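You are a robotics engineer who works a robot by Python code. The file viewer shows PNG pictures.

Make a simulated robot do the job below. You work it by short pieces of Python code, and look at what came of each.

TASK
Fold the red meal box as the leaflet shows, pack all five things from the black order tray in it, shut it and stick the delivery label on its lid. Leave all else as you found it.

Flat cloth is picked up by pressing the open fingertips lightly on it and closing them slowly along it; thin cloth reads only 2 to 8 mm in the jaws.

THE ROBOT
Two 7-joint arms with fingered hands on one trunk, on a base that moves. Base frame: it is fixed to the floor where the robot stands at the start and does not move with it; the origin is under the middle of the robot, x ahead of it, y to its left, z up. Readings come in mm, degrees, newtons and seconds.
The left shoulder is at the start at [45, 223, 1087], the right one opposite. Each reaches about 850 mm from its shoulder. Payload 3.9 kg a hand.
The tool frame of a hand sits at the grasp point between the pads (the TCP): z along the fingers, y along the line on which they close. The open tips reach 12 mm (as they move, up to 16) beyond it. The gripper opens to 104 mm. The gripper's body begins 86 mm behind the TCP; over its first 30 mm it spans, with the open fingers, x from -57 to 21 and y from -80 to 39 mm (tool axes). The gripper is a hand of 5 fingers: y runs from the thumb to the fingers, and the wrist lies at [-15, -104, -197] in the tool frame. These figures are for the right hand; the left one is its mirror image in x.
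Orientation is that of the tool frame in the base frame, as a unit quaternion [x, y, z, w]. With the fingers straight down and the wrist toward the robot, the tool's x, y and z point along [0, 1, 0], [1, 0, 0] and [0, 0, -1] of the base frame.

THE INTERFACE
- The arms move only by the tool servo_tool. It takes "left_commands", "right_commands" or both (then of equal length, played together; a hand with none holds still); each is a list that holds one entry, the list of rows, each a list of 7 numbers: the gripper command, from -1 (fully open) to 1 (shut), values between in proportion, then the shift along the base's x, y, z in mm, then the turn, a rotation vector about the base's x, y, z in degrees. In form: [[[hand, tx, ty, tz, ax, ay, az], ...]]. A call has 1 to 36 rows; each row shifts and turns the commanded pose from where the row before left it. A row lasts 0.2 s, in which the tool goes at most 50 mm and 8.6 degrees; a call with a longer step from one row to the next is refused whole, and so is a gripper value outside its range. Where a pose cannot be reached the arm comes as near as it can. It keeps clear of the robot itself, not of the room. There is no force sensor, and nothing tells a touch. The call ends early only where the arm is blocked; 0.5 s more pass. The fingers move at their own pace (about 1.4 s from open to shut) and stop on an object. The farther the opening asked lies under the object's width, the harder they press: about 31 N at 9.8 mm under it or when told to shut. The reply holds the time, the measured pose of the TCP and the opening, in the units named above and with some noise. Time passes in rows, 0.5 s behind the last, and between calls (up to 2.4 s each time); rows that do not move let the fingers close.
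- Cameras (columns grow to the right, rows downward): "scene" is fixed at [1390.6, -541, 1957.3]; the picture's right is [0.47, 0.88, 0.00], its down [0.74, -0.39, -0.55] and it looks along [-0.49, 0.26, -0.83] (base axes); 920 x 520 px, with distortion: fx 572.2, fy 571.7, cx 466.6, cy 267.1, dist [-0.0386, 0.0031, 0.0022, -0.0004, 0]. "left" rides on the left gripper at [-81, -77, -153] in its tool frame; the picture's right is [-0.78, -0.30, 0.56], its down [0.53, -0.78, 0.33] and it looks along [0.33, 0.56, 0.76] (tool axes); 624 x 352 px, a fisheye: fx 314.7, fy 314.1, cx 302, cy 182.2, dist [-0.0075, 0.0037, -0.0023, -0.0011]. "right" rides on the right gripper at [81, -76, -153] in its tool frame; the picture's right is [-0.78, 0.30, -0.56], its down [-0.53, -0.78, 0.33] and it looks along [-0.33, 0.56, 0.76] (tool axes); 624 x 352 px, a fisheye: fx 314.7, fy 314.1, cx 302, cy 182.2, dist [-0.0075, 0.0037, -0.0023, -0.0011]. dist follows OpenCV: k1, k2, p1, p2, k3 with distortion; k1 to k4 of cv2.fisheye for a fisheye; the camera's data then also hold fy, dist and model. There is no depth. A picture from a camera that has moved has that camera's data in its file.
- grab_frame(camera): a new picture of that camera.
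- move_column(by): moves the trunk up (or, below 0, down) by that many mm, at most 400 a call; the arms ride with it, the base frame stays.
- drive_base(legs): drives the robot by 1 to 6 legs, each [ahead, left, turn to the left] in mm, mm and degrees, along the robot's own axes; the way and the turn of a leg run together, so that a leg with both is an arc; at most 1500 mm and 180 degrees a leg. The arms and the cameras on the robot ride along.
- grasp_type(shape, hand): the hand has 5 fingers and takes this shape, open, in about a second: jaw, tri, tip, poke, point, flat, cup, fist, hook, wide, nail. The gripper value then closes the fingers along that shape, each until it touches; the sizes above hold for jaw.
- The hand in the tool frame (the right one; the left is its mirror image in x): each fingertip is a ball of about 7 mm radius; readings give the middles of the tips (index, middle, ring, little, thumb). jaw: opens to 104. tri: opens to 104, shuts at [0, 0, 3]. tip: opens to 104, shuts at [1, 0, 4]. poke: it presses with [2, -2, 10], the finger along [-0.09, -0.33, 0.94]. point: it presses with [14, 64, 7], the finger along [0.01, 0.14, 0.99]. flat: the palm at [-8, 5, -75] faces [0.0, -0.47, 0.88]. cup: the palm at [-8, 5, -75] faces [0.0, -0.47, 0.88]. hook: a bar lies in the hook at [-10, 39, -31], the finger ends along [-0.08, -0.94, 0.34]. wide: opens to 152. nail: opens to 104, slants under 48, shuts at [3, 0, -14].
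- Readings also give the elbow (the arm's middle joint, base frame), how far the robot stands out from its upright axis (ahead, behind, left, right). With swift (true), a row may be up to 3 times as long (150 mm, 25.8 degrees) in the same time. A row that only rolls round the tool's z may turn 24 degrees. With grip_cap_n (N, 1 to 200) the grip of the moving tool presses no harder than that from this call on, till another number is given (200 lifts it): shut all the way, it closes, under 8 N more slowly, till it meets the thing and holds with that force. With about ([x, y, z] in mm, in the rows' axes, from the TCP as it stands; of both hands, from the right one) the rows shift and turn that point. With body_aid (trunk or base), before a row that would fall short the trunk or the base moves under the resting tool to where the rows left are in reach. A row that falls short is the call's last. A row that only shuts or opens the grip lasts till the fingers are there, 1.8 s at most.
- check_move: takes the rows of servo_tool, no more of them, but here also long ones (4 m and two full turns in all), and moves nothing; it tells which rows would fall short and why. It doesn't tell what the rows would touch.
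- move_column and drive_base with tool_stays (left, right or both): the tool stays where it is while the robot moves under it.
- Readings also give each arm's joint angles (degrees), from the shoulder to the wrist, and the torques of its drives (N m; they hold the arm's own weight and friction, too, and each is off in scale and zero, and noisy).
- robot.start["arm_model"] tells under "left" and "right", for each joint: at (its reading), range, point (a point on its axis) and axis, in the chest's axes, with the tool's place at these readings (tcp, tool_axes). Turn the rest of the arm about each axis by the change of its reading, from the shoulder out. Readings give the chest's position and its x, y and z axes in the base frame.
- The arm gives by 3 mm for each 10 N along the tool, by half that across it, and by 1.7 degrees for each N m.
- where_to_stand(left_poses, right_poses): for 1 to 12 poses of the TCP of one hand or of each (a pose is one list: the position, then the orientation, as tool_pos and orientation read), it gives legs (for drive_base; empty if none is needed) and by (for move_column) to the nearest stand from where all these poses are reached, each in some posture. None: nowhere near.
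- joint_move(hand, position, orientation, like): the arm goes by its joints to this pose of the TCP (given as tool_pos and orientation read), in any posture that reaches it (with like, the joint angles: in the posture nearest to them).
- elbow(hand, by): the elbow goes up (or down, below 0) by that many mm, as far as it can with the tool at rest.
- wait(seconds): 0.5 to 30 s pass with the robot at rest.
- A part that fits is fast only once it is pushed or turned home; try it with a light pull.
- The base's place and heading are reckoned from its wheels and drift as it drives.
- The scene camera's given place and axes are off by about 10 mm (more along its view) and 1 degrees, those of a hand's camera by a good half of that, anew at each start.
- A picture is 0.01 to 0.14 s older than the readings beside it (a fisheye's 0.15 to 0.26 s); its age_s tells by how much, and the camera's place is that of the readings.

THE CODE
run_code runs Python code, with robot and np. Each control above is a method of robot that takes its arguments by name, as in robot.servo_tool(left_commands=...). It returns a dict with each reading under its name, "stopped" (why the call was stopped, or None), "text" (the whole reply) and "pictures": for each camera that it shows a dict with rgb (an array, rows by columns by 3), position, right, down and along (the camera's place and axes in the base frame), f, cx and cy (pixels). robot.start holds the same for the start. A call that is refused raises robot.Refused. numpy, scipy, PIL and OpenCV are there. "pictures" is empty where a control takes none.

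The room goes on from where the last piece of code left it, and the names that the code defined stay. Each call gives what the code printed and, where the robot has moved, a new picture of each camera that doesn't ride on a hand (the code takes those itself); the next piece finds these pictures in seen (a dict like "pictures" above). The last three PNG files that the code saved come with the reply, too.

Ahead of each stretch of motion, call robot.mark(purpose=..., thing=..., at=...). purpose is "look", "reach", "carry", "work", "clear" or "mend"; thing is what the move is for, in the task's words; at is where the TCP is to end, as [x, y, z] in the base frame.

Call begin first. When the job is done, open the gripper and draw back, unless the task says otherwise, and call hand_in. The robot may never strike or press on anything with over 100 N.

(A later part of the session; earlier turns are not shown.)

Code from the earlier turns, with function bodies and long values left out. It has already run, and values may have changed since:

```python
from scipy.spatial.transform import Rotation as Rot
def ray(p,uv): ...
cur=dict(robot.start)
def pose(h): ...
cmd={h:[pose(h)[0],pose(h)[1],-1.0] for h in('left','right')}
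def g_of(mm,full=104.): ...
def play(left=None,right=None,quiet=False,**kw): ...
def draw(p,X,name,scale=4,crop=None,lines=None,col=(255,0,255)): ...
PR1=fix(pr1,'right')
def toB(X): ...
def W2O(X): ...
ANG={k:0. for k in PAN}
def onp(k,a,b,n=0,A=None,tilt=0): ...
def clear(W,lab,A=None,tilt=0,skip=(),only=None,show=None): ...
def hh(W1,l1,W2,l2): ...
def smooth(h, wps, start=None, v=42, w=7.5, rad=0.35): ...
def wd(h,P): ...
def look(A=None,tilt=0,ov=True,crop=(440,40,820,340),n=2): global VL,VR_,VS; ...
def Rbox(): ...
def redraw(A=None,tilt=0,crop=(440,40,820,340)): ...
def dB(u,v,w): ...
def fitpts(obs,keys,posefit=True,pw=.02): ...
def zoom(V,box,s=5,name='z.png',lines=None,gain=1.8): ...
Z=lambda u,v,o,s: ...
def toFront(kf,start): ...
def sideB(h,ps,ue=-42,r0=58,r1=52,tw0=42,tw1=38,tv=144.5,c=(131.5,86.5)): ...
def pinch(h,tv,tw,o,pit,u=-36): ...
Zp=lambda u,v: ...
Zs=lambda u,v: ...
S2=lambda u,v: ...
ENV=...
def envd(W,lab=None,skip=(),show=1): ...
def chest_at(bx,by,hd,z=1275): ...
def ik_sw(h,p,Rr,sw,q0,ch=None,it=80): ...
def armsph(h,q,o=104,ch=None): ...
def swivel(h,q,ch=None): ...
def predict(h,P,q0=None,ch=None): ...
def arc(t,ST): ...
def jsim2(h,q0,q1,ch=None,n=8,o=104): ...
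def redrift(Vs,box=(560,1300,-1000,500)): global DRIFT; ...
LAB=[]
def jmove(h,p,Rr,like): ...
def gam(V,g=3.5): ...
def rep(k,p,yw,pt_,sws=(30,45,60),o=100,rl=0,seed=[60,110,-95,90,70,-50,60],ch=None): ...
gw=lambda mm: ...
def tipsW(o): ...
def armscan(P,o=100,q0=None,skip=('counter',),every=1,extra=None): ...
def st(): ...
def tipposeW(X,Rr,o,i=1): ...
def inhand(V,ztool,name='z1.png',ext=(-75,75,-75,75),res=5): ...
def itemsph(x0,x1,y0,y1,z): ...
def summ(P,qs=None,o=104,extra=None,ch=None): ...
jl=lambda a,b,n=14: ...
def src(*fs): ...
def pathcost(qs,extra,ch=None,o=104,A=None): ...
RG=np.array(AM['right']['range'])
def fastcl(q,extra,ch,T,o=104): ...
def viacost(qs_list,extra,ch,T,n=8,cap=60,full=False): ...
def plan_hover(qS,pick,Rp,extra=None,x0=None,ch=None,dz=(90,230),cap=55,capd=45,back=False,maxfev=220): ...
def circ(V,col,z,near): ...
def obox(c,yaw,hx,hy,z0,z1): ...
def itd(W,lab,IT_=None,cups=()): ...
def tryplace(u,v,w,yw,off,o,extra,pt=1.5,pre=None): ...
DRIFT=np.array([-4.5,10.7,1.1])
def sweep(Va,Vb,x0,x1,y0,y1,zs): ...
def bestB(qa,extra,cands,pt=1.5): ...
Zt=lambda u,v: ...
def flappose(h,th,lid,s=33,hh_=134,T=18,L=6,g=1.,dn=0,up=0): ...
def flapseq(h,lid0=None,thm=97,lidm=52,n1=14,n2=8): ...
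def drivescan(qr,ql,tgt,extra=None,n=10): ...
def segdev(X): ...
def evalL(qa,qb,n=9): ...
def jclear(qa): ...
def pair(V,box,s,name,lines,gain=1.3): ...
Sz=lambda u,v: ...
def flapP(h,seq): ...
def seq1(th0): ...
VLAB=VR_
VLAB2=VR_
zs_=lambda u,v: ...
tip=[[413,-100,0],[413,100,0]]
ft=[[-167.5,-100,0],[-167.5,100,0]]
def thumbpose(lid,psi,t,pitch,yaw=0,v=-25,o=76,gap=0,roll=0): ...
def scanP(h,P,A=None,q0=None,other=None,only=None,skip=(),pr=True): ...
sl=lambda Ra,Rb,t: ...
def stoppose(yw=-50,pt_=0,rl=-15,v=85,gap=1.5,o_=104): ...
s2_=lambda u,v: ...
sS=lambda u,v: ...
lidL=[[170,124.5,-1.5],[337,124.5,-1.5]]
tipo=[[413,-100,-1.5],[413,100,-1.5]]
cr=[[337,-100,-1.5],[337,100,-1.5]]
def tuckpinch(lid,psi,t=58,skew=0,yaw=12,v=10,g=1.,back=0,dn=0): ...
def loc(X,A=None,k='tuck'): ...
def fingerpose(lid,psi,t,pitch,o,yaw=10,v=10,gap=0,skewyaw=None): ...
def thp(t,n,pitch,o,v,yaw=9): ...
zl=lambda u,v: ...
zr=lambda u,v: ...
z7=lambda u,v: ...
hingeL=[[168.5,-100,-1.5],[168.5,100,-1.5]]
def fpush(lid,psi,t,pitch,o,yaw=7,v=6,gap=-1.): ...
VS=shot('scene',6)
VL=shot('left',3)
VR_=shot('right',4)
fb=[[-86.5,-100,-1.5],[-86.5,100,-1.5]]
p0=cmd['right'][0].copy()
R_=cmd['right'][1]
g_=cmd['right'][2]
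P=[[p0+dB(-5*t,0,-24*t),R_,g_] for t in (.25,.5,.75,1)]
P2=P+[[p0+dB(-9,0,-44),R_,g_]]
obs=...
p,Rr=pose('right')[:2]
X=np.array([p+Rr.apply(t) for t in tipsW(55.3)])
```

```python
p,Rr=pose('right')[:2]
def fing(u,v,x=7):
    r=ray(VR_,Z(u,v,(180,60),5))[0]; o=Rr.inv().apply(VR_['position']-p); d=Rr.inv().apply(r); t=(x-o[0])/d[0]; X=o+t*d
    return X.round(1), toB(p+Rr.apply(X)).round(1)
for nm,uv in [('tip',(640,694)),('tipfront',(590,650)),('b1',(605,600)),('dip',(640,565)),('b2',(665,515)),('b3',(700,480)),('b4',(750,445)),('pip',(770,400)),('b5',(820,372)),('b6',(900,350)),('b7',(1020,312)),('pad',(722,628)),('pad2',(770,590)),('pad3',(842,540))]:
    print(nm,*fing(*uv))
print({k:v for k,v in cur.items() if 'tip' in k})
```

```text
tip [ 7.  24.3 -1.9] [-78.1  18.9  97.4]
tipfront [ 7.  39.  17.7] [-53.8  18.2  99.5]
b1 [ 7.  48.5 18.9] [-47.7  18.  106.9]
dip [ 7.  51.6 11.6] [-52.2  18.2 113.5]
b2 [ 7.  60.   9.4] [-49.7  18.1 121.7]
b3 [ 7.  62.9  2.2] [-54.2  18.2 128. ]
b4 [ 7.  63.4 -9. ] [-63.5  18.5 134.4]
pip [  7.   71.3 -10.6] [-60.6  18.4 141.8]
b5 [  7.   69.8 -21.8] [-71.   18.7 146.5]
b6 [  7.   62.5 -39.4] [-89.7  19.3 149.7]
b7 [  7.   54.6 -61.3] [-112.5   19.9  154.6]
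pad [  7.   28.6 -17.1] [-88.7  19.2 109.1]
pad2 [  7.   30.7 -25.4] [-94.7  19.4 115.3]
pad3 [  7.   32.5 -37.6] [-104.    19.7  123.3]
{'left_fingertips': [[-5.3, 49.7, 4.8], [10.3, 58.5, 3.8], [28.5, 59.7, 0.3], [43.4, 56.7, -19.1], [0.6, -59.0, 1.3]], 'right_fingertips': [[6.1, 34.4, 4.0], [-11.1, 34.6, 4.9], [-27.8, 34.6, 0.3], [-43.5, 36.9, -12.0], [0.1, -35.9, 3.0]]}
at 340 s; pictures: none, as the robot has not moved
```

```python
pl,Rl=pose('left')[:2]
TL=np.array(cur['left_fingertips']); print('left tips',np.array([toB(pl+Rl.apply(t)) for t in TL]).round())
ANG['back']=87.; ANG['lid']=58.
def thumbon(lidabs,s=132,v=55,gap=0,Rr=None,o=104):
    Rr=Rr or cmd['left'][1]; A={'lid':lidabs+90-ANG['back']}
    X=onp('lid',168.5+s,v,-(1.8+7+gap),A); return [X-Rr.apply([0,-59,2]),Rr,g_of(o)]
print(toB(onp('lid',337,0,0)), toB(onp('lid',337,0,0,{'lid':55+90-ANG['back']})))
pa=cmd['left'][0]
T0=thumbon(55,gap=14); T1=thumbon(55,gap=2)
PL=smooth('left',[{'p':pa+dB(14,10,14)},{'p':pa+dB(8,8,118),'r':45},{'p':T0[0]+dB(0,8,10),'r':18},{'p':T1[0]}],v=32)
Wr,labr=armsph('right',cur['right_joint_angles'] if 'right_joint_angles' in cur else predict('right',[cmd['right']])[0],56)
qs=scanP('left',PL,other=(Wr,labr))
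PL2=[thumbon(a) for a in (58,62,66,72,80,90)]
scanP('left',PL2,A=[{'lid':a+3,'tuck':100} for a in (58,62,66,72,80,90)],q0=qs[-1],other=(Wr,labr));
```

```text
left tips [[101.  75.  63.]
 [119.  77.  60.]
 [135.  86.  59.]
 [149.  99.  74.]
 [ 47. 170.  65.]]
[-47.2   0.  180. ] [-47.2   0.  180. ]
0 [91, 130, 87] [73, 28, -79, 54, 109, -58, -33] mg 51 err 0.0 d 579 (19.5, 'tip0', 'back') (72, 'counter', 'tip2') (182.0, 'tip0', 'tip0')
1 [90, 129, 115] [75, 30, -79, 57, 108, -59, -30] mg 53 err 0.0 d 572 (31.9, 'tip0', 'back') (101, 'counter', 'tip2') (180.1, 'tip0', 'tip0')
2 [88, 128, 144] [78, 31, -79, 60, 108, -61, -27] mg 54 err 0.0 d 566 (53.7, 'tip4', 'dustL') (130, 'counter', 'tip2') (182.1, 'tip0', 'tip0')
3 [83, 120, 170] [80, 32, -79, 63, 108, -62, -23] mg 53 err 0.0 d 559 (57.1, 'tip4', 'dustL') (156, 'counter', 'tip2') (181.8, 'tip0', 'tip0')
4 [71, 98, 184] [82, 31, -80, 67, 106, -61, -18] mg 54 err 0.0 d 548 (48.1, 'tip4', 'dustL') (157, 'manif', 'tip1') (171.2, 'tip4', 'f0')
5 [58, 73, 186] [82, 30, -81, 70, 105, -59, -13] mg 53 err 0.0 d 538 (36.8, 'tip4', 'dustL') (147, 'manif', 'tip2') (146.9, 'tip4', 'f0')
6 [45, 47, 188] [83, 29, -82, 73, 103, -58, -8] mg 52 err 0.0 d 530 (30.7, 'tip4', 'lid') (137, 'manif', 'tip2') (123.4, 'tip4', 'f0')
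7 [32, 22, 188] [83, 27, -83, 75, 101, -56, -3] mg 50 err 0.0 d 523 (23.9, 'tip4', 'lid') (133, 'manif', 'tip2') (101.3, 'tip4', 'f0')
8 [22, 6, 170] [82, 26, -85, 77, 98, -53, -1] mg 49 err 0.0 d 518 (2.5, 'tip4', 'lid') (120, 'manif', 'tip2') (77.2, 'tip4', 'f0')
0 [16, 6, 163] [82, 26, -86, 79, 97, -52, 0] mg 49 err 0.0 d 513 (0.5, 'tip4', 'lid') (119, 'manif', 'tip2') (69.6, 'tip4', 'f0')
1 [11, 6, 155] [81, 27, -86, 80, 96, -51, 1] mg 50 err 0.0 d 509 (0.5, 'tip4', 'lid') (117, 'manif', 'tip2') (62.1, 'tip4', 'f0')
2 [6, 6, 147] [80, 27, -87, 81, 96, -50, 2] mg 50 err 0.0 d 506 (0.6, 'tip4', 'lid') (116, 'manif', 'tip2') (55.1, 'tip4', 'f0')
3 [1, 6, 134] [79, 27, -87, 82, 94, -49, 2] mg 50 err 0.0 d 502 (0.6, 'tip4', 'lid') (114, 'manif', 'tip2') (45.8, 'tip4', 'f0')
4 [-5, 6, 117] [78, 28, -88, 83, 93, -47, 3] mg 51 err 0.0 d 500 (0.7, 'tip4', 'lid') (103, 'counter', 'tip2') (36.5, 'tip4', 'tip0')
5 [-8, 6, 94] [75, 27, -89, 82, 92, -45, 2] mg 50 err 0.0 d 501 (-4.5, 'tip2', 'lid') (80, 'counter', 'tip2') (33.2, 'thumb', 'tip0')
at 340 s; pictures: none, as the robot has not moved
```

```python
T67=thumbon(67)
robot.mark(purpose='reach',thing='lid of the red meal box',at=[float(x) for x in T1[0]])
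play(left=PL,quiet=True)
robot.mark(purpose='work',thing='lid of the red meal box',at=[float(x) for x in T67[0]])
angs=(57,60,63,65.5,67.5)
pr=cmd['right'][0].copy()
play(left=[thumbon(a) for a in angs],right=[[pr+dB(-d,0,0),R_,g_] for d in (0,.5,1.5,3,4.5)])
ANG['lid']=70;ANG['tuck']=105
look(crop=(440,70,720,300))
```

```text
left [ 727.5  -13.4 1027.3] err [-0.1  0.9  3.1] ang [ 0.3  0.2 -0.3] open 98.2 jaw q [80.0, 27.3, -86.1, 81.5, 95.2, -50.9, 1.8]
right [628.6 -18.2 955.8] err [ 0.  -0.   1.9] ang [-0.   0.1  0.1] open 59.2 wide q [31.3, 22.5, -90.9, 107.5, -64.4, -85.1, 95.2]
t 343.4 base [216.5, -26.2, 0.4] trunk [-394.0, -3.0] chest [185.1, -20.1, 1279.0]
at 343 s; pictures: scene, l.png, r.png, s.png
```

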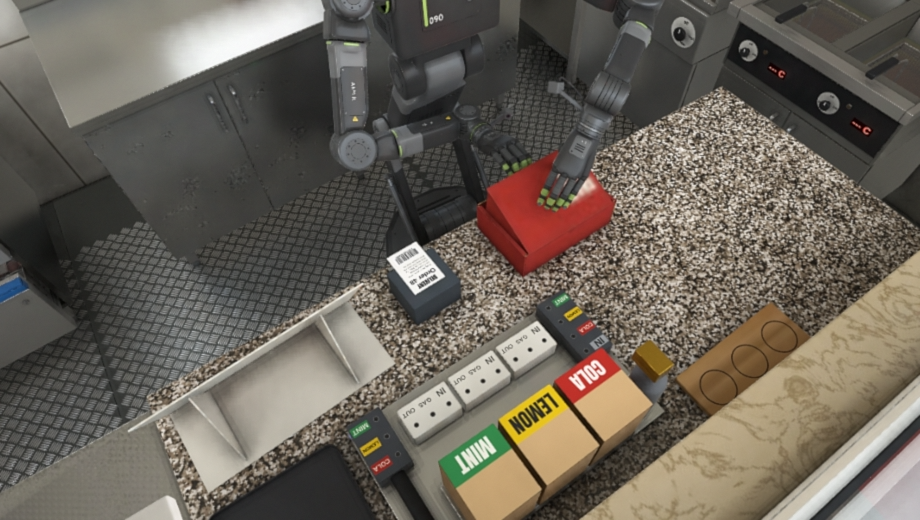

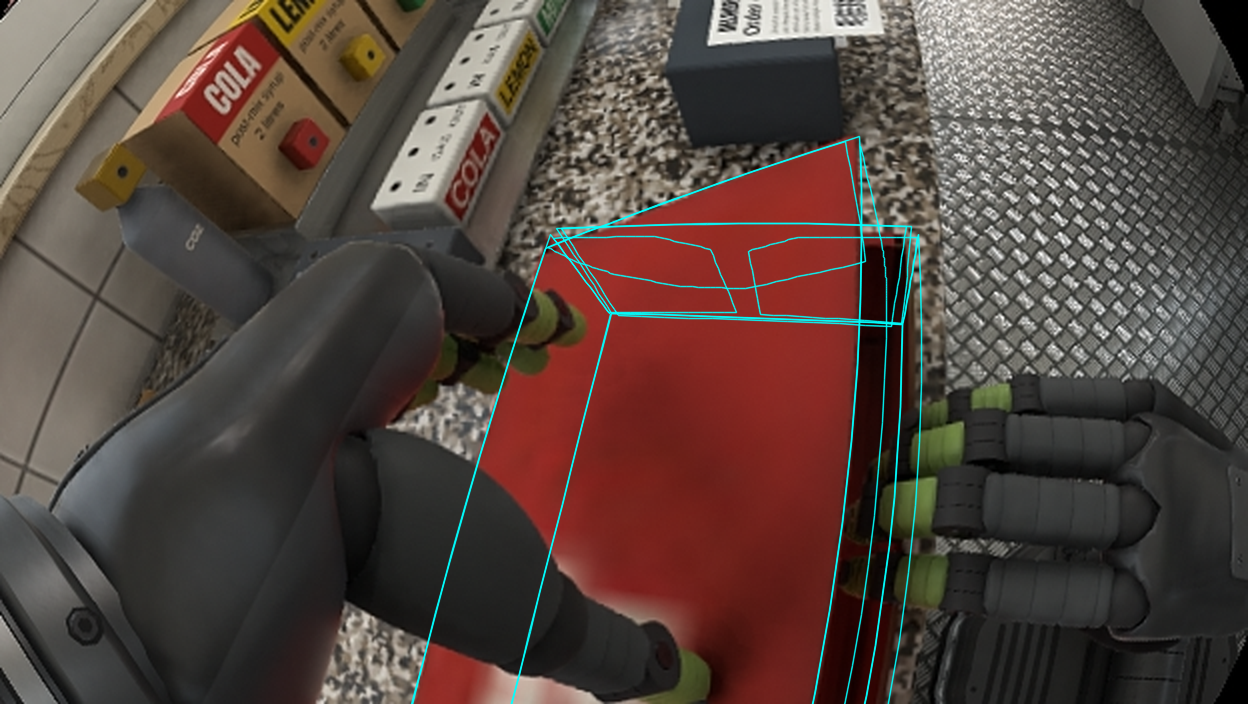

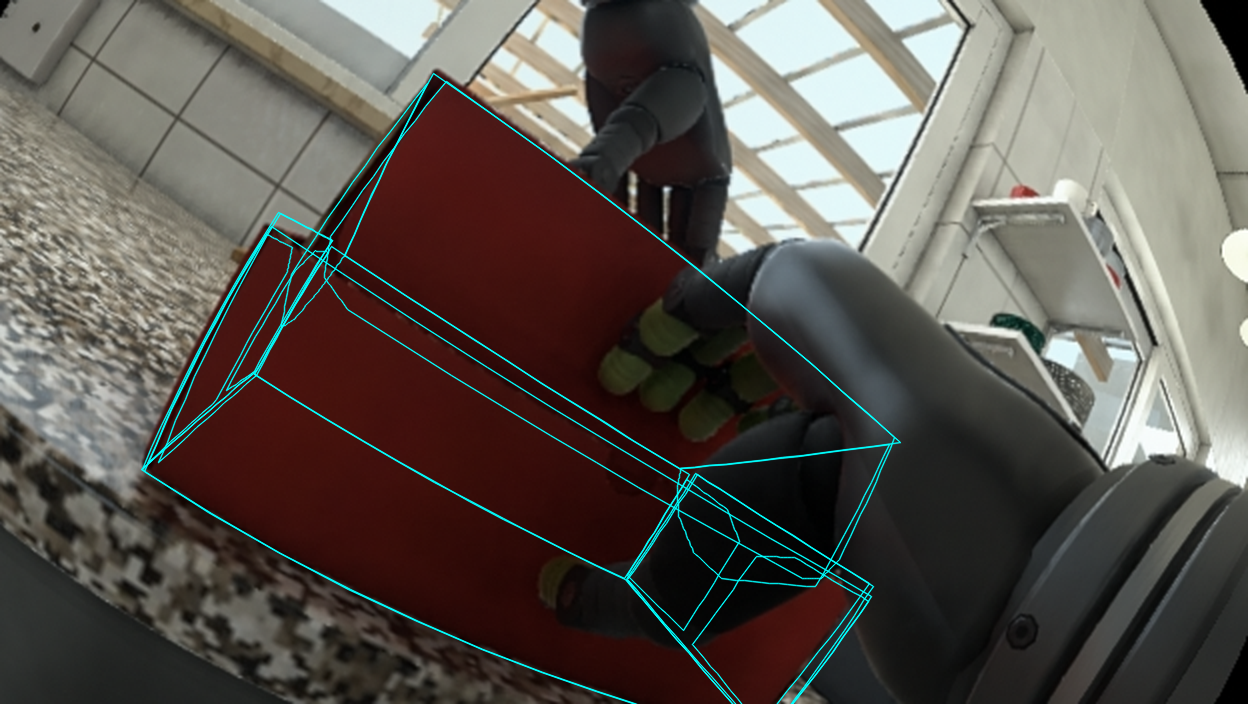

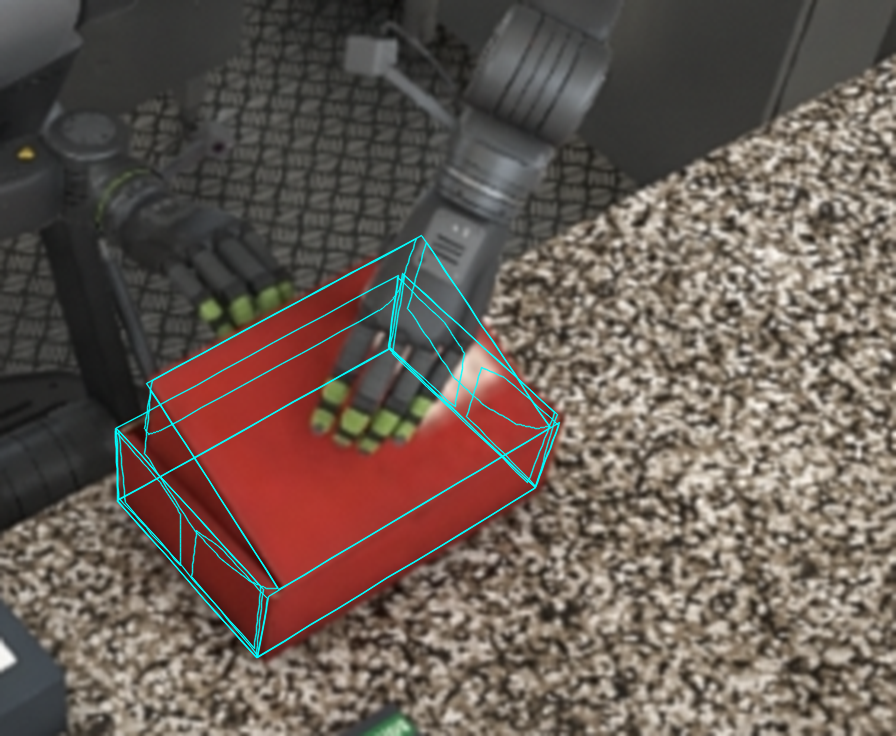

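```python
zoom(VR_,(120,90,400,300),4.4,'z.png',gain=2.6)
zoom(VL,(380,90,520,352),4,'z2.png',gain=2.6)
print(cur['left_fingertips'],cur['right_fingertips'])
```

```text
[[-6.1, 57.9, 2.4], [11.3, 59.1, 4.7], [28.5, 59.7, 0.3], [43.4, 56.7, -19.1], [-1.6, -59.2, 2.4]] [[5.4, 35.5, 4.0], [-11.2, 40.4, 5.0], [-27.8, 34.6, 0.3], [-43.5, 36.9, -12.0], [0.1, -35.9, 3.0]]
at 343 s; pictures: z.png, z2.png
```

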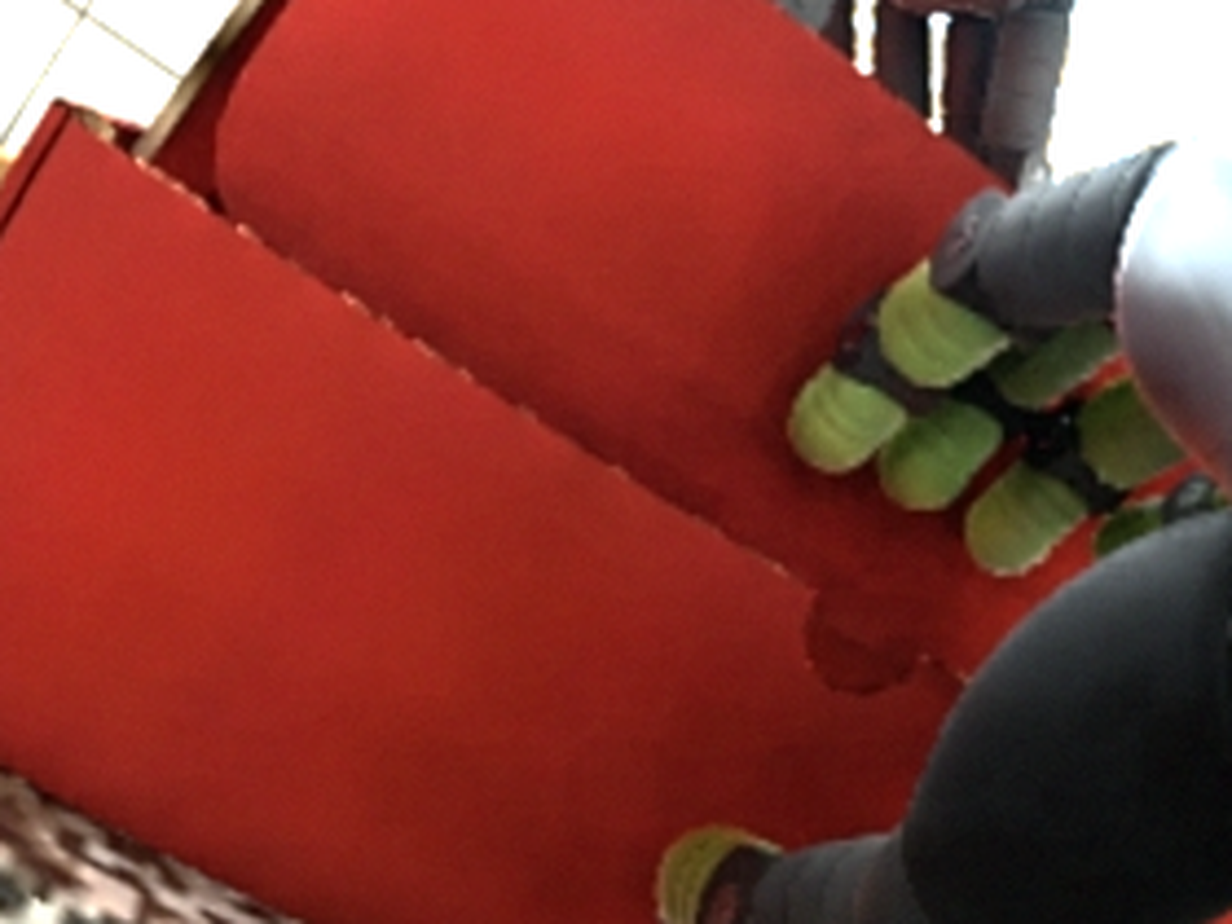

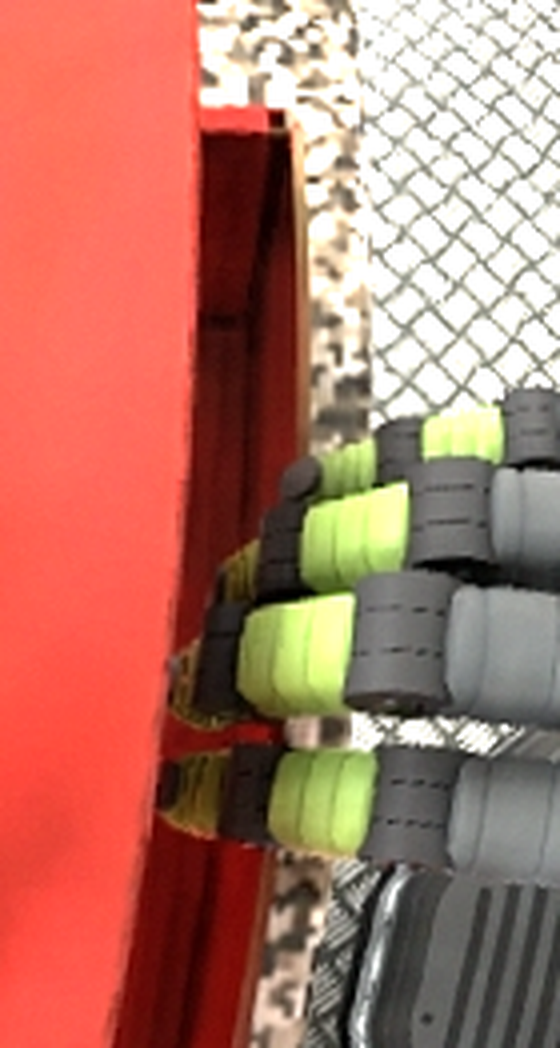

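```python
Rl0=cmd['left'][1]
def lrot(a): return Rl0*Rot.from_euler('x',a,degrees=True)
for a in (-10,10): print(a,[lrot(a).apply(t)[2].round(1) for t in ([0,-59,2],[-6,58,2],[11,59,4],[28,60,0])])
pr=cmd['right'][0].copy()
angs=(69.5,71.5,73.5,75.5,77.5,79.5,81.5); rots=(0,0,-1,-2.5,-4,-5.5,-7)
PLx=[thumbon(a,Rr=lrot(r_),s=132+2*i*.5) for i,(a,r_) in enumerate(zip(angs,rots))]
PRx=[[pr+dB(-d,0,z),R_,g_] for d,z in ((2.5,0),(6,0),(12,0),(24,1),(38,3),(50,5),(58,6))]
qr=predict('right',PRx)
ql=predict('left',PLx)
for i in range(7):
    Wl,ll=armsph('left',ql[i],104); Wr,lr=armsph('right',qr[i],56); A={'lid':angs[i]+3,'tuck':98}
    print(i,ql[i].round(),hh(Wl,ll,Wr,lr),clear(Wl,ll,A,only=['lid'],show=3),clear(Wr,lr,A,only=['front','lid']),envd(Wr,lr,skip=['crate']),wd('right',[PRx[i]]))
```

```text
-10 [np.float64(-11.8), np.float64(9.4), np.float64(3.2), np.float64(2.8)]
10 [np.float64(8.0), np.float64(-10.1), np.float64(-16.5), np.float64(-17.3)]
0 [ 79.  27. -86.  81.  95. -50.   2.] (54.4, 'tip4', 'f0') [(0.6, 'tip4', 'lid'), (6.2, 'thumb', 'lid'), (21.9, 'tip1', 'lid')] (15.7, 'tip1', 'front') (35, 'counter', 'tip4') [407]
1 [ 79.  27. -87.  82.  94. -49.   2.] (53.2, 'tip4', 'f0') [(0.6, 'tip4', 'lid'), (6.3, 'thumb', 'lid'), (19.4, 'tip1', 'lid')] (13.7, 'tip1', 'front') (35, 'counter', 'tip4') [405]
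2 [ 78.  28. -87.  83.  93. -48.   3.] (54.2, 'tip4', 'f0') [(0.6, 'tip4', 'lid'), (6.3, 'thumb', 'lid'), (19.0, 'tip1', 'lid')] (11.4, 'tip1', 'front') (36, 'counter', 'tip4') [402]
3 [ 77.  29. -87.  85.  92. -46.   4.] (59.5, 'tip4', 'tip0') [(0.6, 'tip4', 'lid'), (6.3, 'thumb', 'lid'), (19.5, 'tip1', 'lid')] (13.0, 'tip1', 'front') (41, 'counter', 'tip4') [396]
4 [ 77.  30. -87.  86.  91. -44.   4.] (67.5, 'tip4', 'tip0') [(0.6, 'tip4', 'lid'), (6.3, 'thumb', 'lid'), (20.1, 'tip1', 'lid')] (22.3, 'tip1', 'front') (51, 'counter', 'tip4') [388]
5 [ 76.  31. -87.  88.  90. -42.   5.] (75.0, 'tip4', 'tip0') [(0.6, 'tip4', 'lid'), (6.2, 'thumb', 'lid'), (20.6, 'tip1', 'lid')] (32.8, 'tip1', 'front') (60, 'counter', 'tip4') [382]
6 [ 75.  32. -87.  89.  88. -40.   6.] (79.8, 'tip4', 'tip0') [(0.6, 'tip4', 'lid'), (6.2, 'thumb', 'lid'), (21.0, 'tip1', 'lid')] (40.0, 'tip1', 'front') (67, 'counter', 'tip4') [378]
at 343 s; pictures: none, as the robot has not moved
```

```python
robot.mark(purpose='work',thing='lid of the red meal box',at=[float(x) for x in PLx[-1][0]])
play(left=PLx,right=PRx)
ANG['lid']=83.5;ANG['tuck']=92
look(crop=(440,70,720,300),ov=False); print(cur['left_fingertips'])
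```

```text
left [ 711.7  -11.2 1003. ] err [-0.4  3.1  1.4] ang [ 0.2  0.1 -0.2] open 93.5 jaw q [76.0, 32.8, -88.0, 89.9, 88.8, -39.5, 6.2]
right [571.1 -22.5 961.3] err [0.2 1.4 1.4] ang [-0.1  0.   0.1] open 56.5 wide q [26.8, 23.7, -94.9, 114.2, -70.3, -91.0, 91.4]
t 345.4 base [216.6, -26.2, 0.3] trunk [-394.0, -3.0] chest [185.5, -20.3, 1279.0]
[[-6.1, 57.9, 2.4], [11.3, 59.1, 4.7], [28.5, 59.7, 0.3], [43.4, 56.7, -19.1], [0.5, -56.5, 1.6]]
at 346 s; pictures: scene, l.png, r.png, s.png
```

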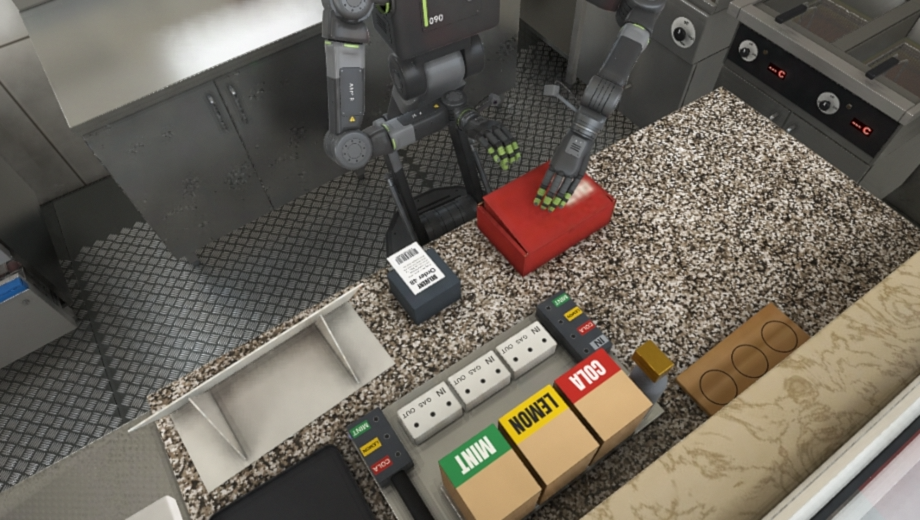

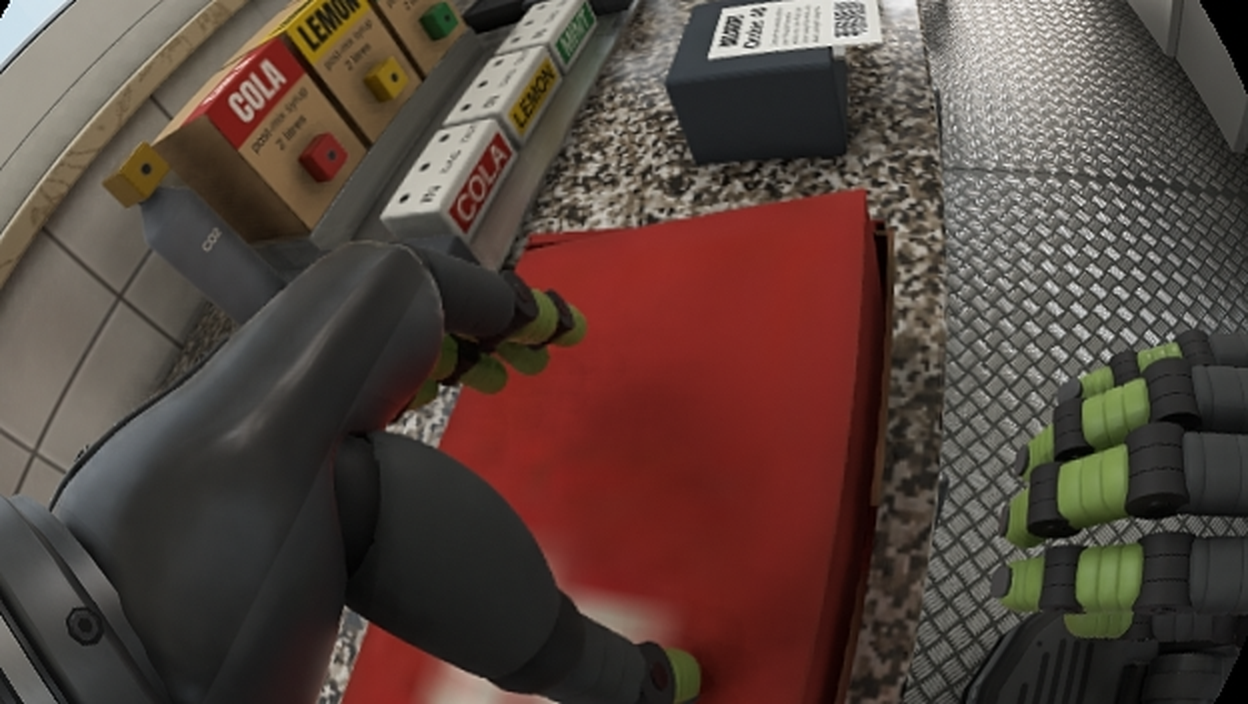

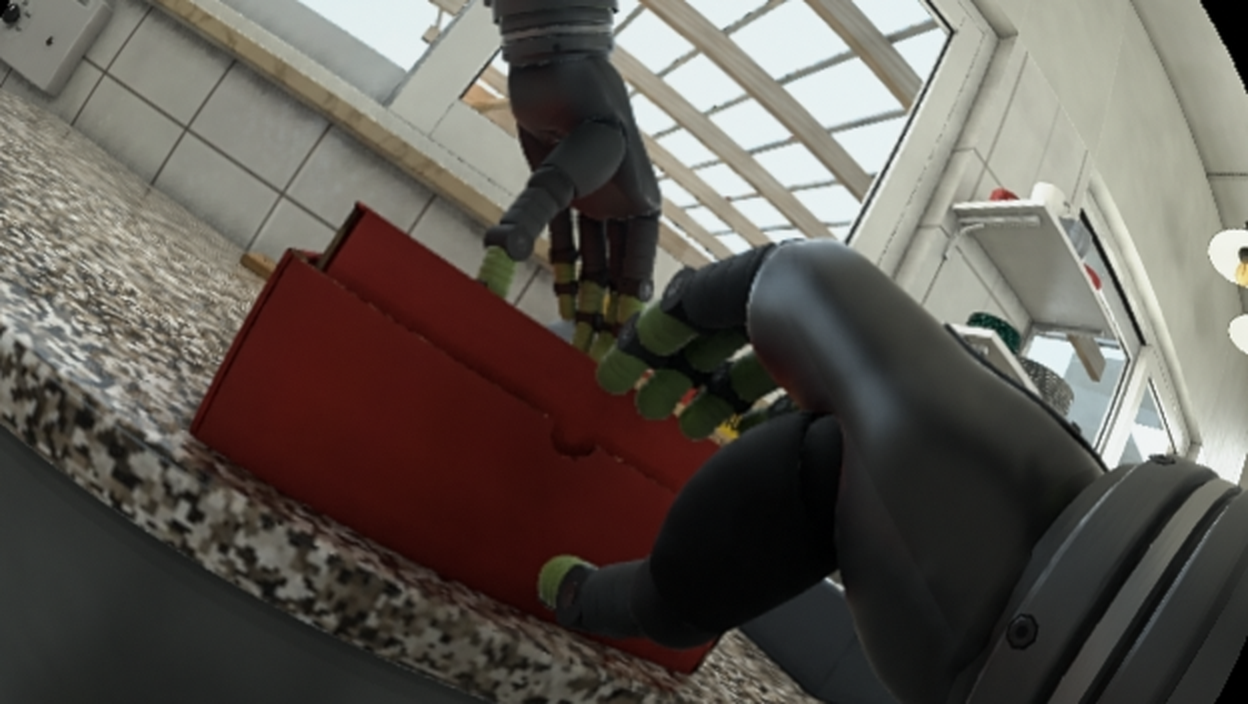

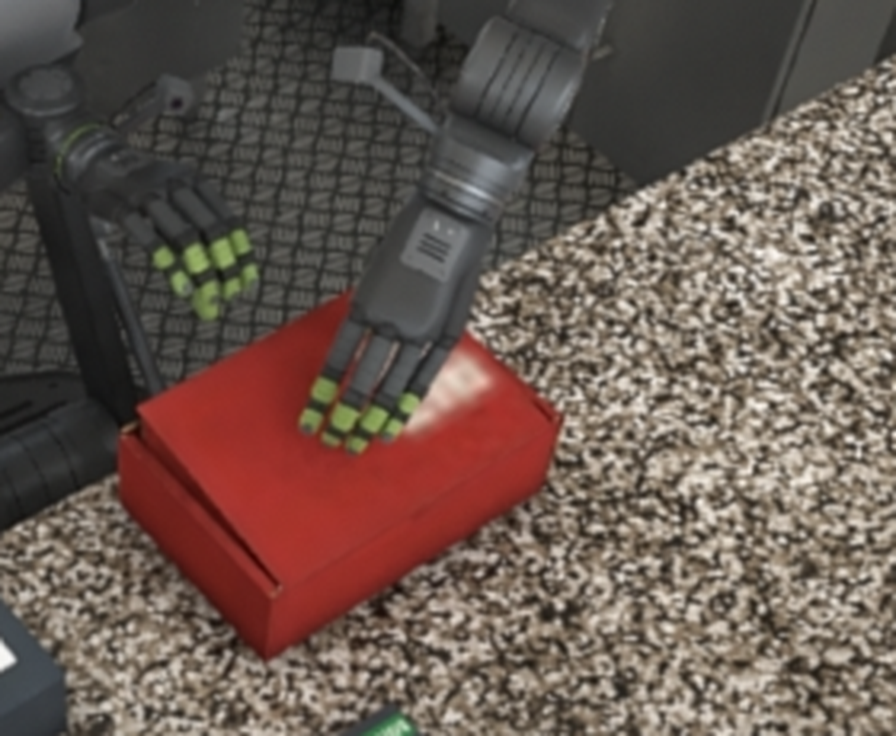

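```python
PLx=[thumbon(a,Rr=lrot(-7),s=138) for a in (84,86.5,88.5,90,91.2)]
ql=predict('left',PLx); Wl,ll=armsph('left',ql[-1],104); print(clear(Wl,ll,{'lid':93},only=['lid','sideL','back'],show=4))
robot.mark(purpose='work',thing='lid of the red meal box',at=[float(x) for x in PLx[-1][0]])
play(left=PLx)
ANG['lid']=93;ANG['tuck']=86
look(crop=(440,70,720,300),ov=False); print(cur['left_fingertips'])
pl,Rl=pose('left')[:2]; print(np.array([toB(pl+Rl.apply(t)) for t in cur['left_fingertips']]).round(1))
```

```text
[(-2.2, 'tip4', 'lid'), (3.4, 'thumb', 'lid'), (6.6, 'tip2', 'lid'), (7.0, 'tip1', 'lid')]
left [707.4 -13.9 978.1] err [-1.8  0.6 -0.3] ang [ 0.2  0.2 -0.1] open 95.5 jaw q [73.4, 32.3, -88.6, 89.0, 87.2, -37.6, 5.6]
right [571.3 -22.6 961.3] err [0.4 1.3 1.4] ang [0.  0.1 0.1] open 56.5 wide q [26.8, 23.7, -94.8, 114.2, -70.2, -90.9, 91.4]
t 347.5 base [216.5, -26.2, 0.3] trunk [-394.0, -3.0] chest [185.4, -20.5, 1279.0]
[[-6.1, 57.9, 2.4], [11.3, 59.1, 4.7], [28.5, 59.7, 0.3], [43.4, 56.7, -19.1], [-0.8, -55.7, 1.9]]
[[ 12.4 -42.7 103.7]
 [ 26.8 -35.   97.1]
 [ 41.7 -25.4  96.9]
 [ 55.  -10.5 111.3]
 [-47.7  52.9  90. ]]
at 348 s; pictures: scene, l.png, r.png, s.png
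```

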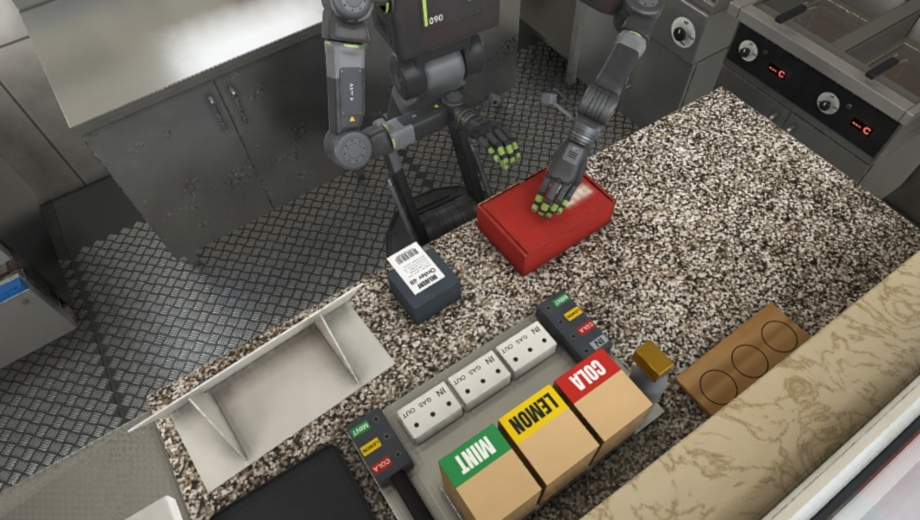

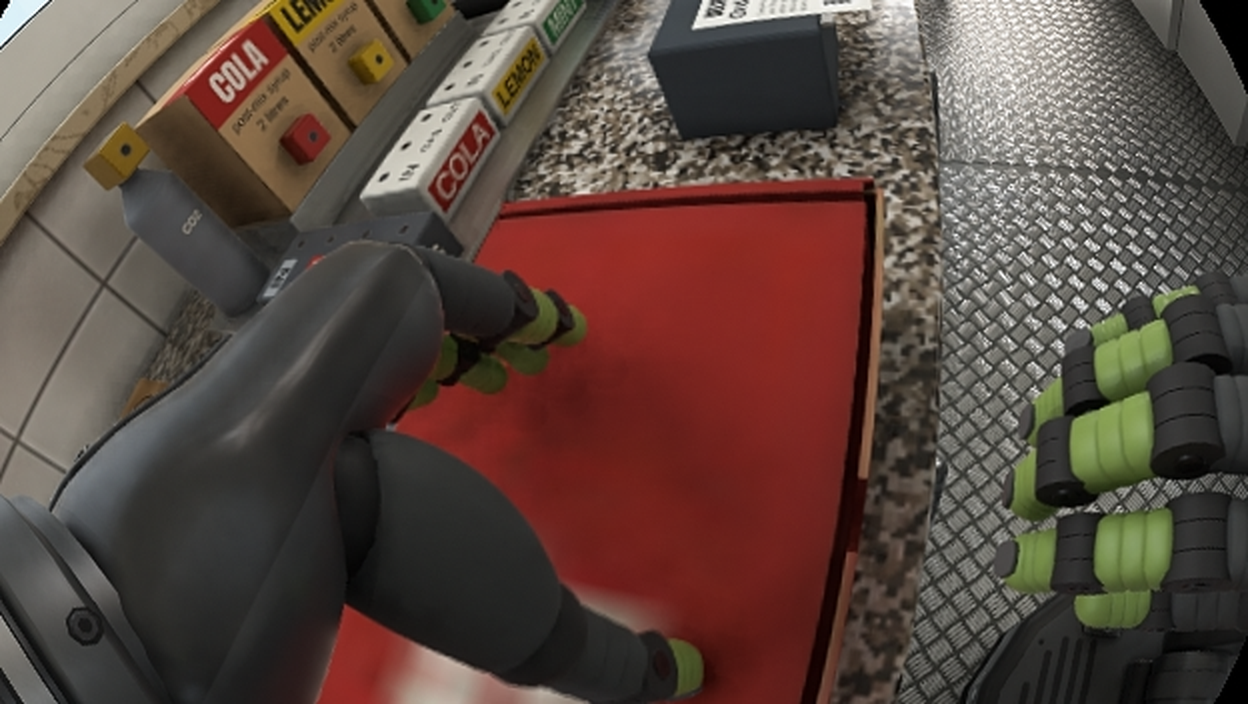

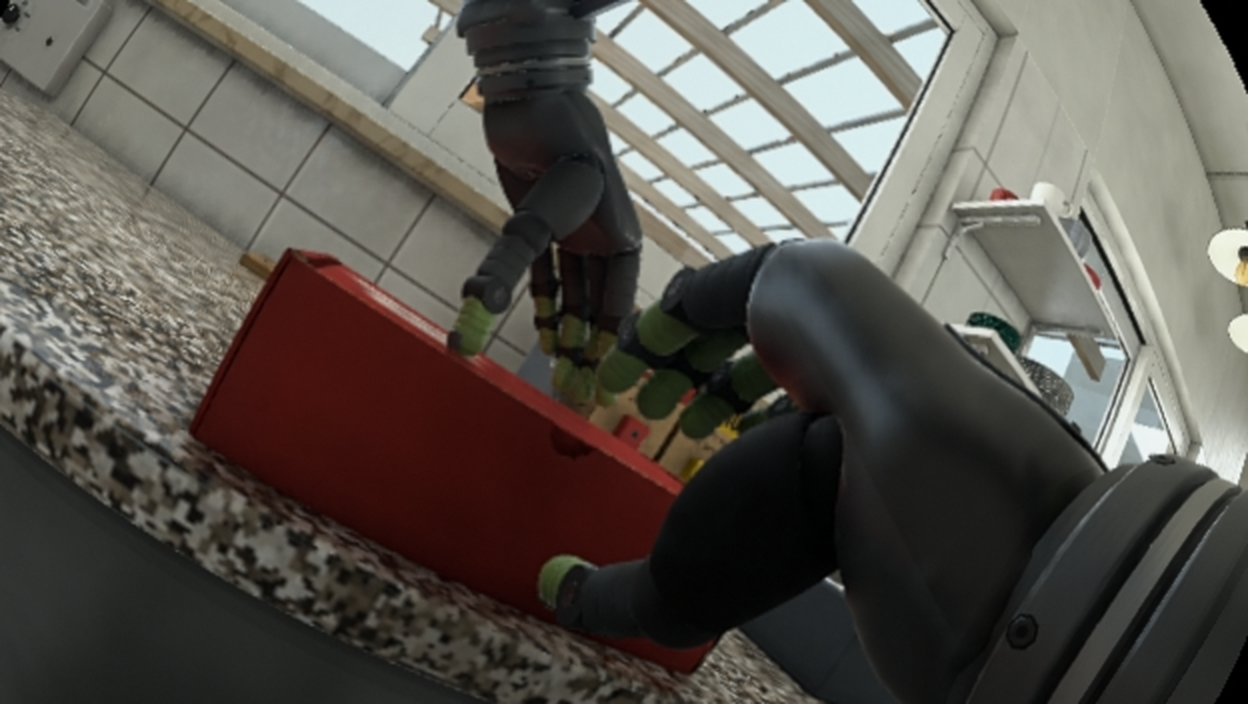

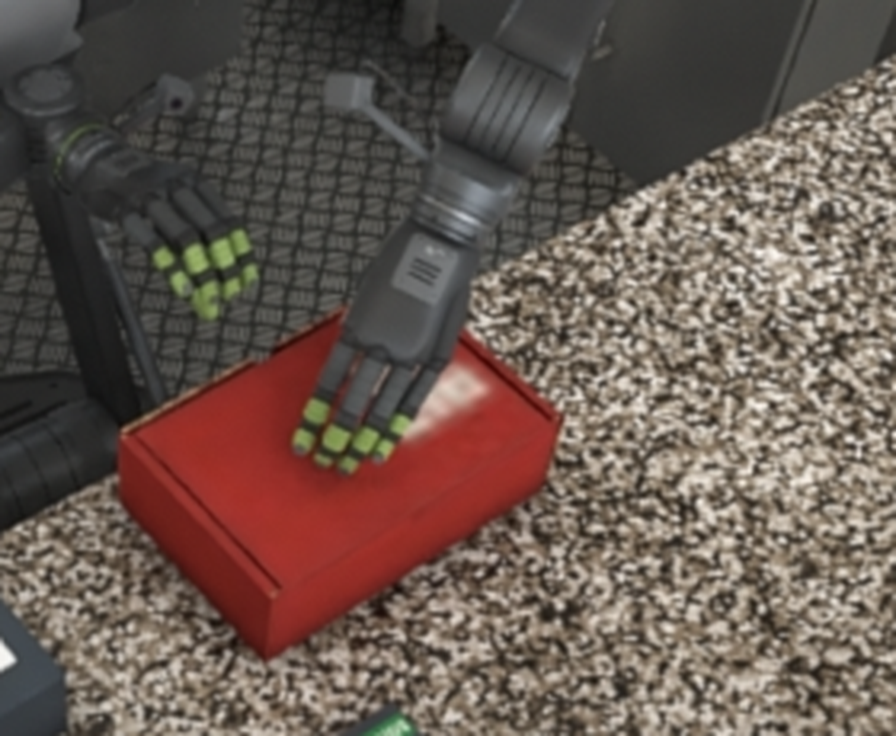

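```python
from PIL import Image
print(type(PR1), getattr(PR1,'shape',None), PR1.keys() if isinstance(PR1,dict) else '')
im=PR1['rgb'] if isinstance(PR1,dict) else PR1
Image.fromarray(np.clip(np.array(im),0,255).astype(np.uint8)).save('a.png')
draw(VLAB,None,'b.png',2); draw(VLAB2,None,'c.png',2)
print(LAB, [W2O(np.array(x)) for x in LAB], DRIFT)
```

```text
<class 'dict'> None dict_keys(['position', 'right', 'down', 'along', 'f', 'cx', 'cy', 'fy', 'dist', 'model', 'age_s', 'rgb'])
[array([ 684.4, -394.6,  954.9]), array([ 675. , -318.7,  955. ]), array([ 787.8, -304.4,  955.5]), array([ 796.8, -381. ,  954. ])] [array([ 680.3, -402. ,  954.9]), array([ 672., -326.,  955.]), array([ 785. , -313.3,  955.5]), array([ 792.8, -390. ,  954. ])] [-1.8  7.6  0.8]
at 348 s; pictures: a.png, b.png, c.png
```

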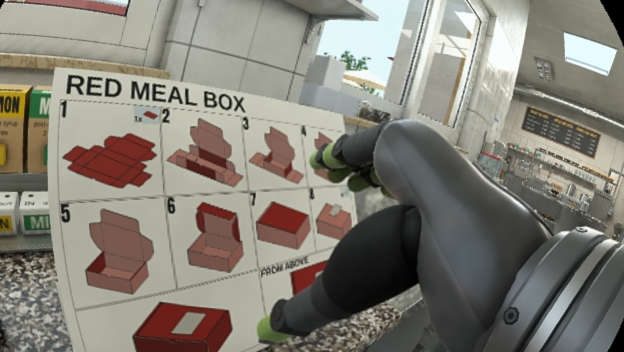

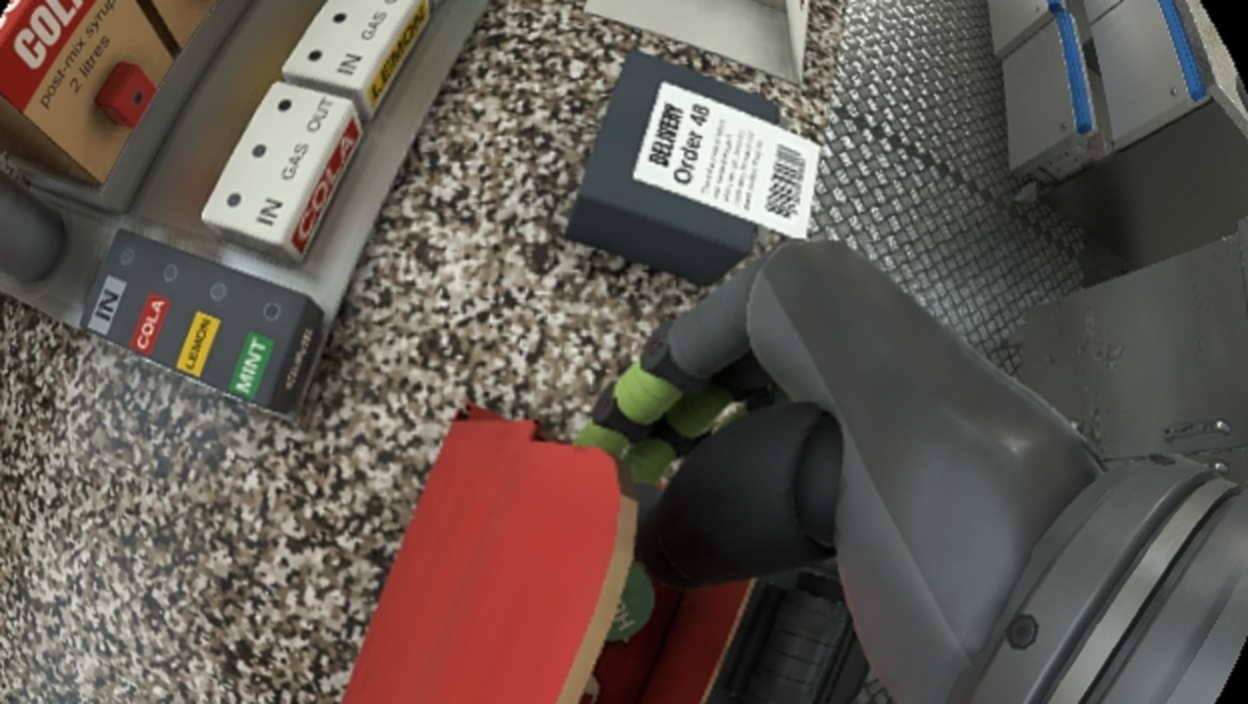

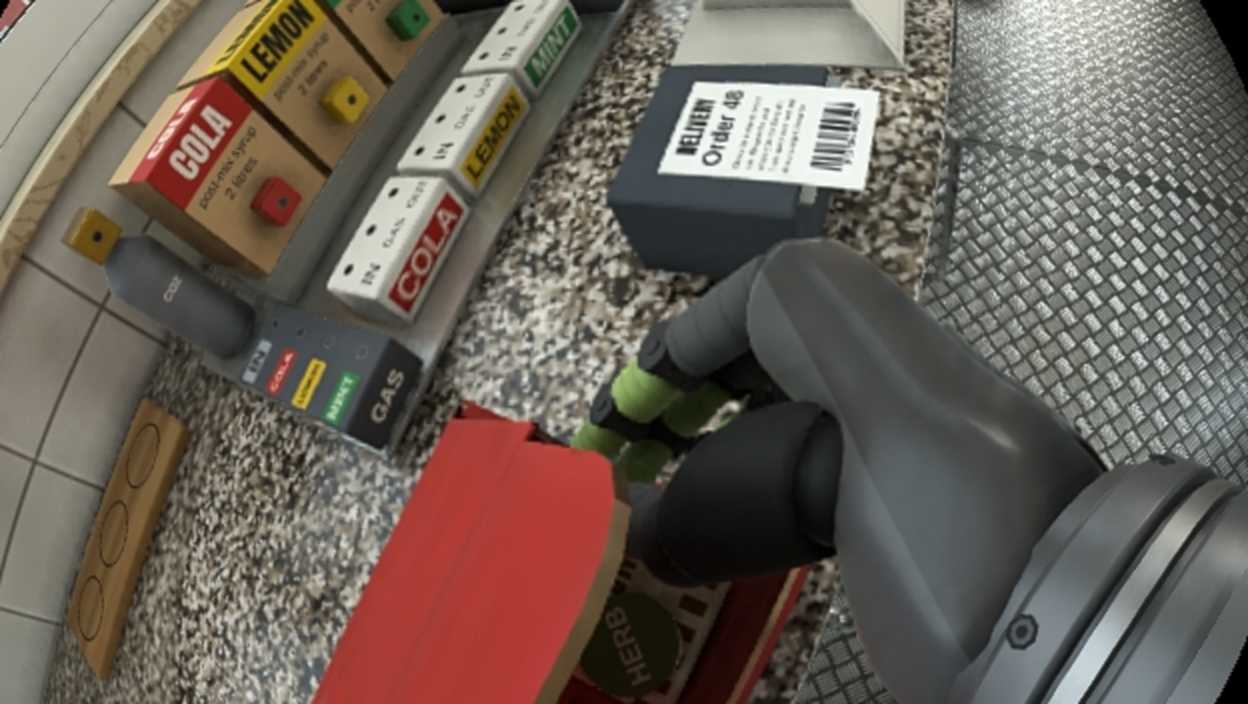

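```python
print(RG); print(ENV)
LO=np.array([W2O(np.array(x)) for x in LAB])
ln=[np.r_[LO,LO[:1]]]
zoom(VL,(300,0,480,90),6,'z.png',lines=ln,gain=1.2)
zoom(VS,(370,225,480,335),8,'z2.png',lines=ln,gain=1.0)
```

```text
[[ -66.  170.]
 [ -23.  147.]
 [-147.  147.]
 [   2.  144.]
 [-164.  164.]
 [-115.  115.]
 [-172.  172.]]
{'leaflet': (array([ 793.9, -700.9, 1012.5]), array([[ 0.8, -0.2,  0.5],
       [ 0.1,  1. ,  0.1],
       [-0.5, -0. ,  0.8]]), array([  3., 211., 160.])), 'gusset': (array([ 842., -690.,  935.]), array([[ 1. , -0.2,  0. ],
       [ 0.2,  1. ,  0. ],
       [ 0. ,  0. ,  1. ]]), array([ 55., 140.,  55.])), 'syrup': (array([1200., -325.,  980.]), array([[ 1. , -0.1,  0. ],
       [ 0.1,  1. ,  0. ],
       [ 0. ,  0. ,  1. ]]), array([ 70., 172., 100.])), 'manif': (array([1000., -330.,  915.]), array([[ 1. , -0.1,  0. ],
       [ 0.1,  1. ,  0. ],
       [ 0. ,  0. ,  1. ]]), array([ 85., 285.,  35.])), 'co2': (array([1170.,  -80., 1000.]), array([[ 1. , -0.1,  0. ],
       [ 0.1,  1. ,  0. ],
       [ 0. ,  0. ,  1. ]]), array([ 35.,  35., 135.])), 'crate': (array([ 1230., -1060.,   950.]), array([[ 1. , -0.1,  0. ],
       [ 0.1,  1. ,  0. ],
       [ 0. ,  0. ,  1. ]]), array([200., 150.,  85.])), 'shelf': (array([ 1300., -1100.,  1470.]), array([[ 1. , -0.1,  0. ],
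       [ 0.1,  1. ,  0. ],
       [ 0. ,  0. ,  1. ]]), array([160., 410.,  30.])), 'disp': (array([ 764., -346.,  915.]), array([[ 1. , -0.1,  0. ],
       [ 0.1,  1. ,  0. ],
       [ 0. ,  0. ,  1. ]]), array([55., 58., 36.])), 'wall': (array([1530., -760., 1200.]), array([[ 1. , -0.1,  0. ],
       [ 0.1,  1. ,  0. ],
       [ 0. ,  0. ,  1. ]]), array([ 100., 1200.,  800.])), 'counter': (array([1010., -100.,  480.]), array([[ 1. , -0.1,  0. ],
       [ 0.1,  1. ,  0. ],
       [ 0. ,  0. ,  1. ]]), array([392., 850., 400.]))}
at 348 s; pictures: z.png, z2.png
```

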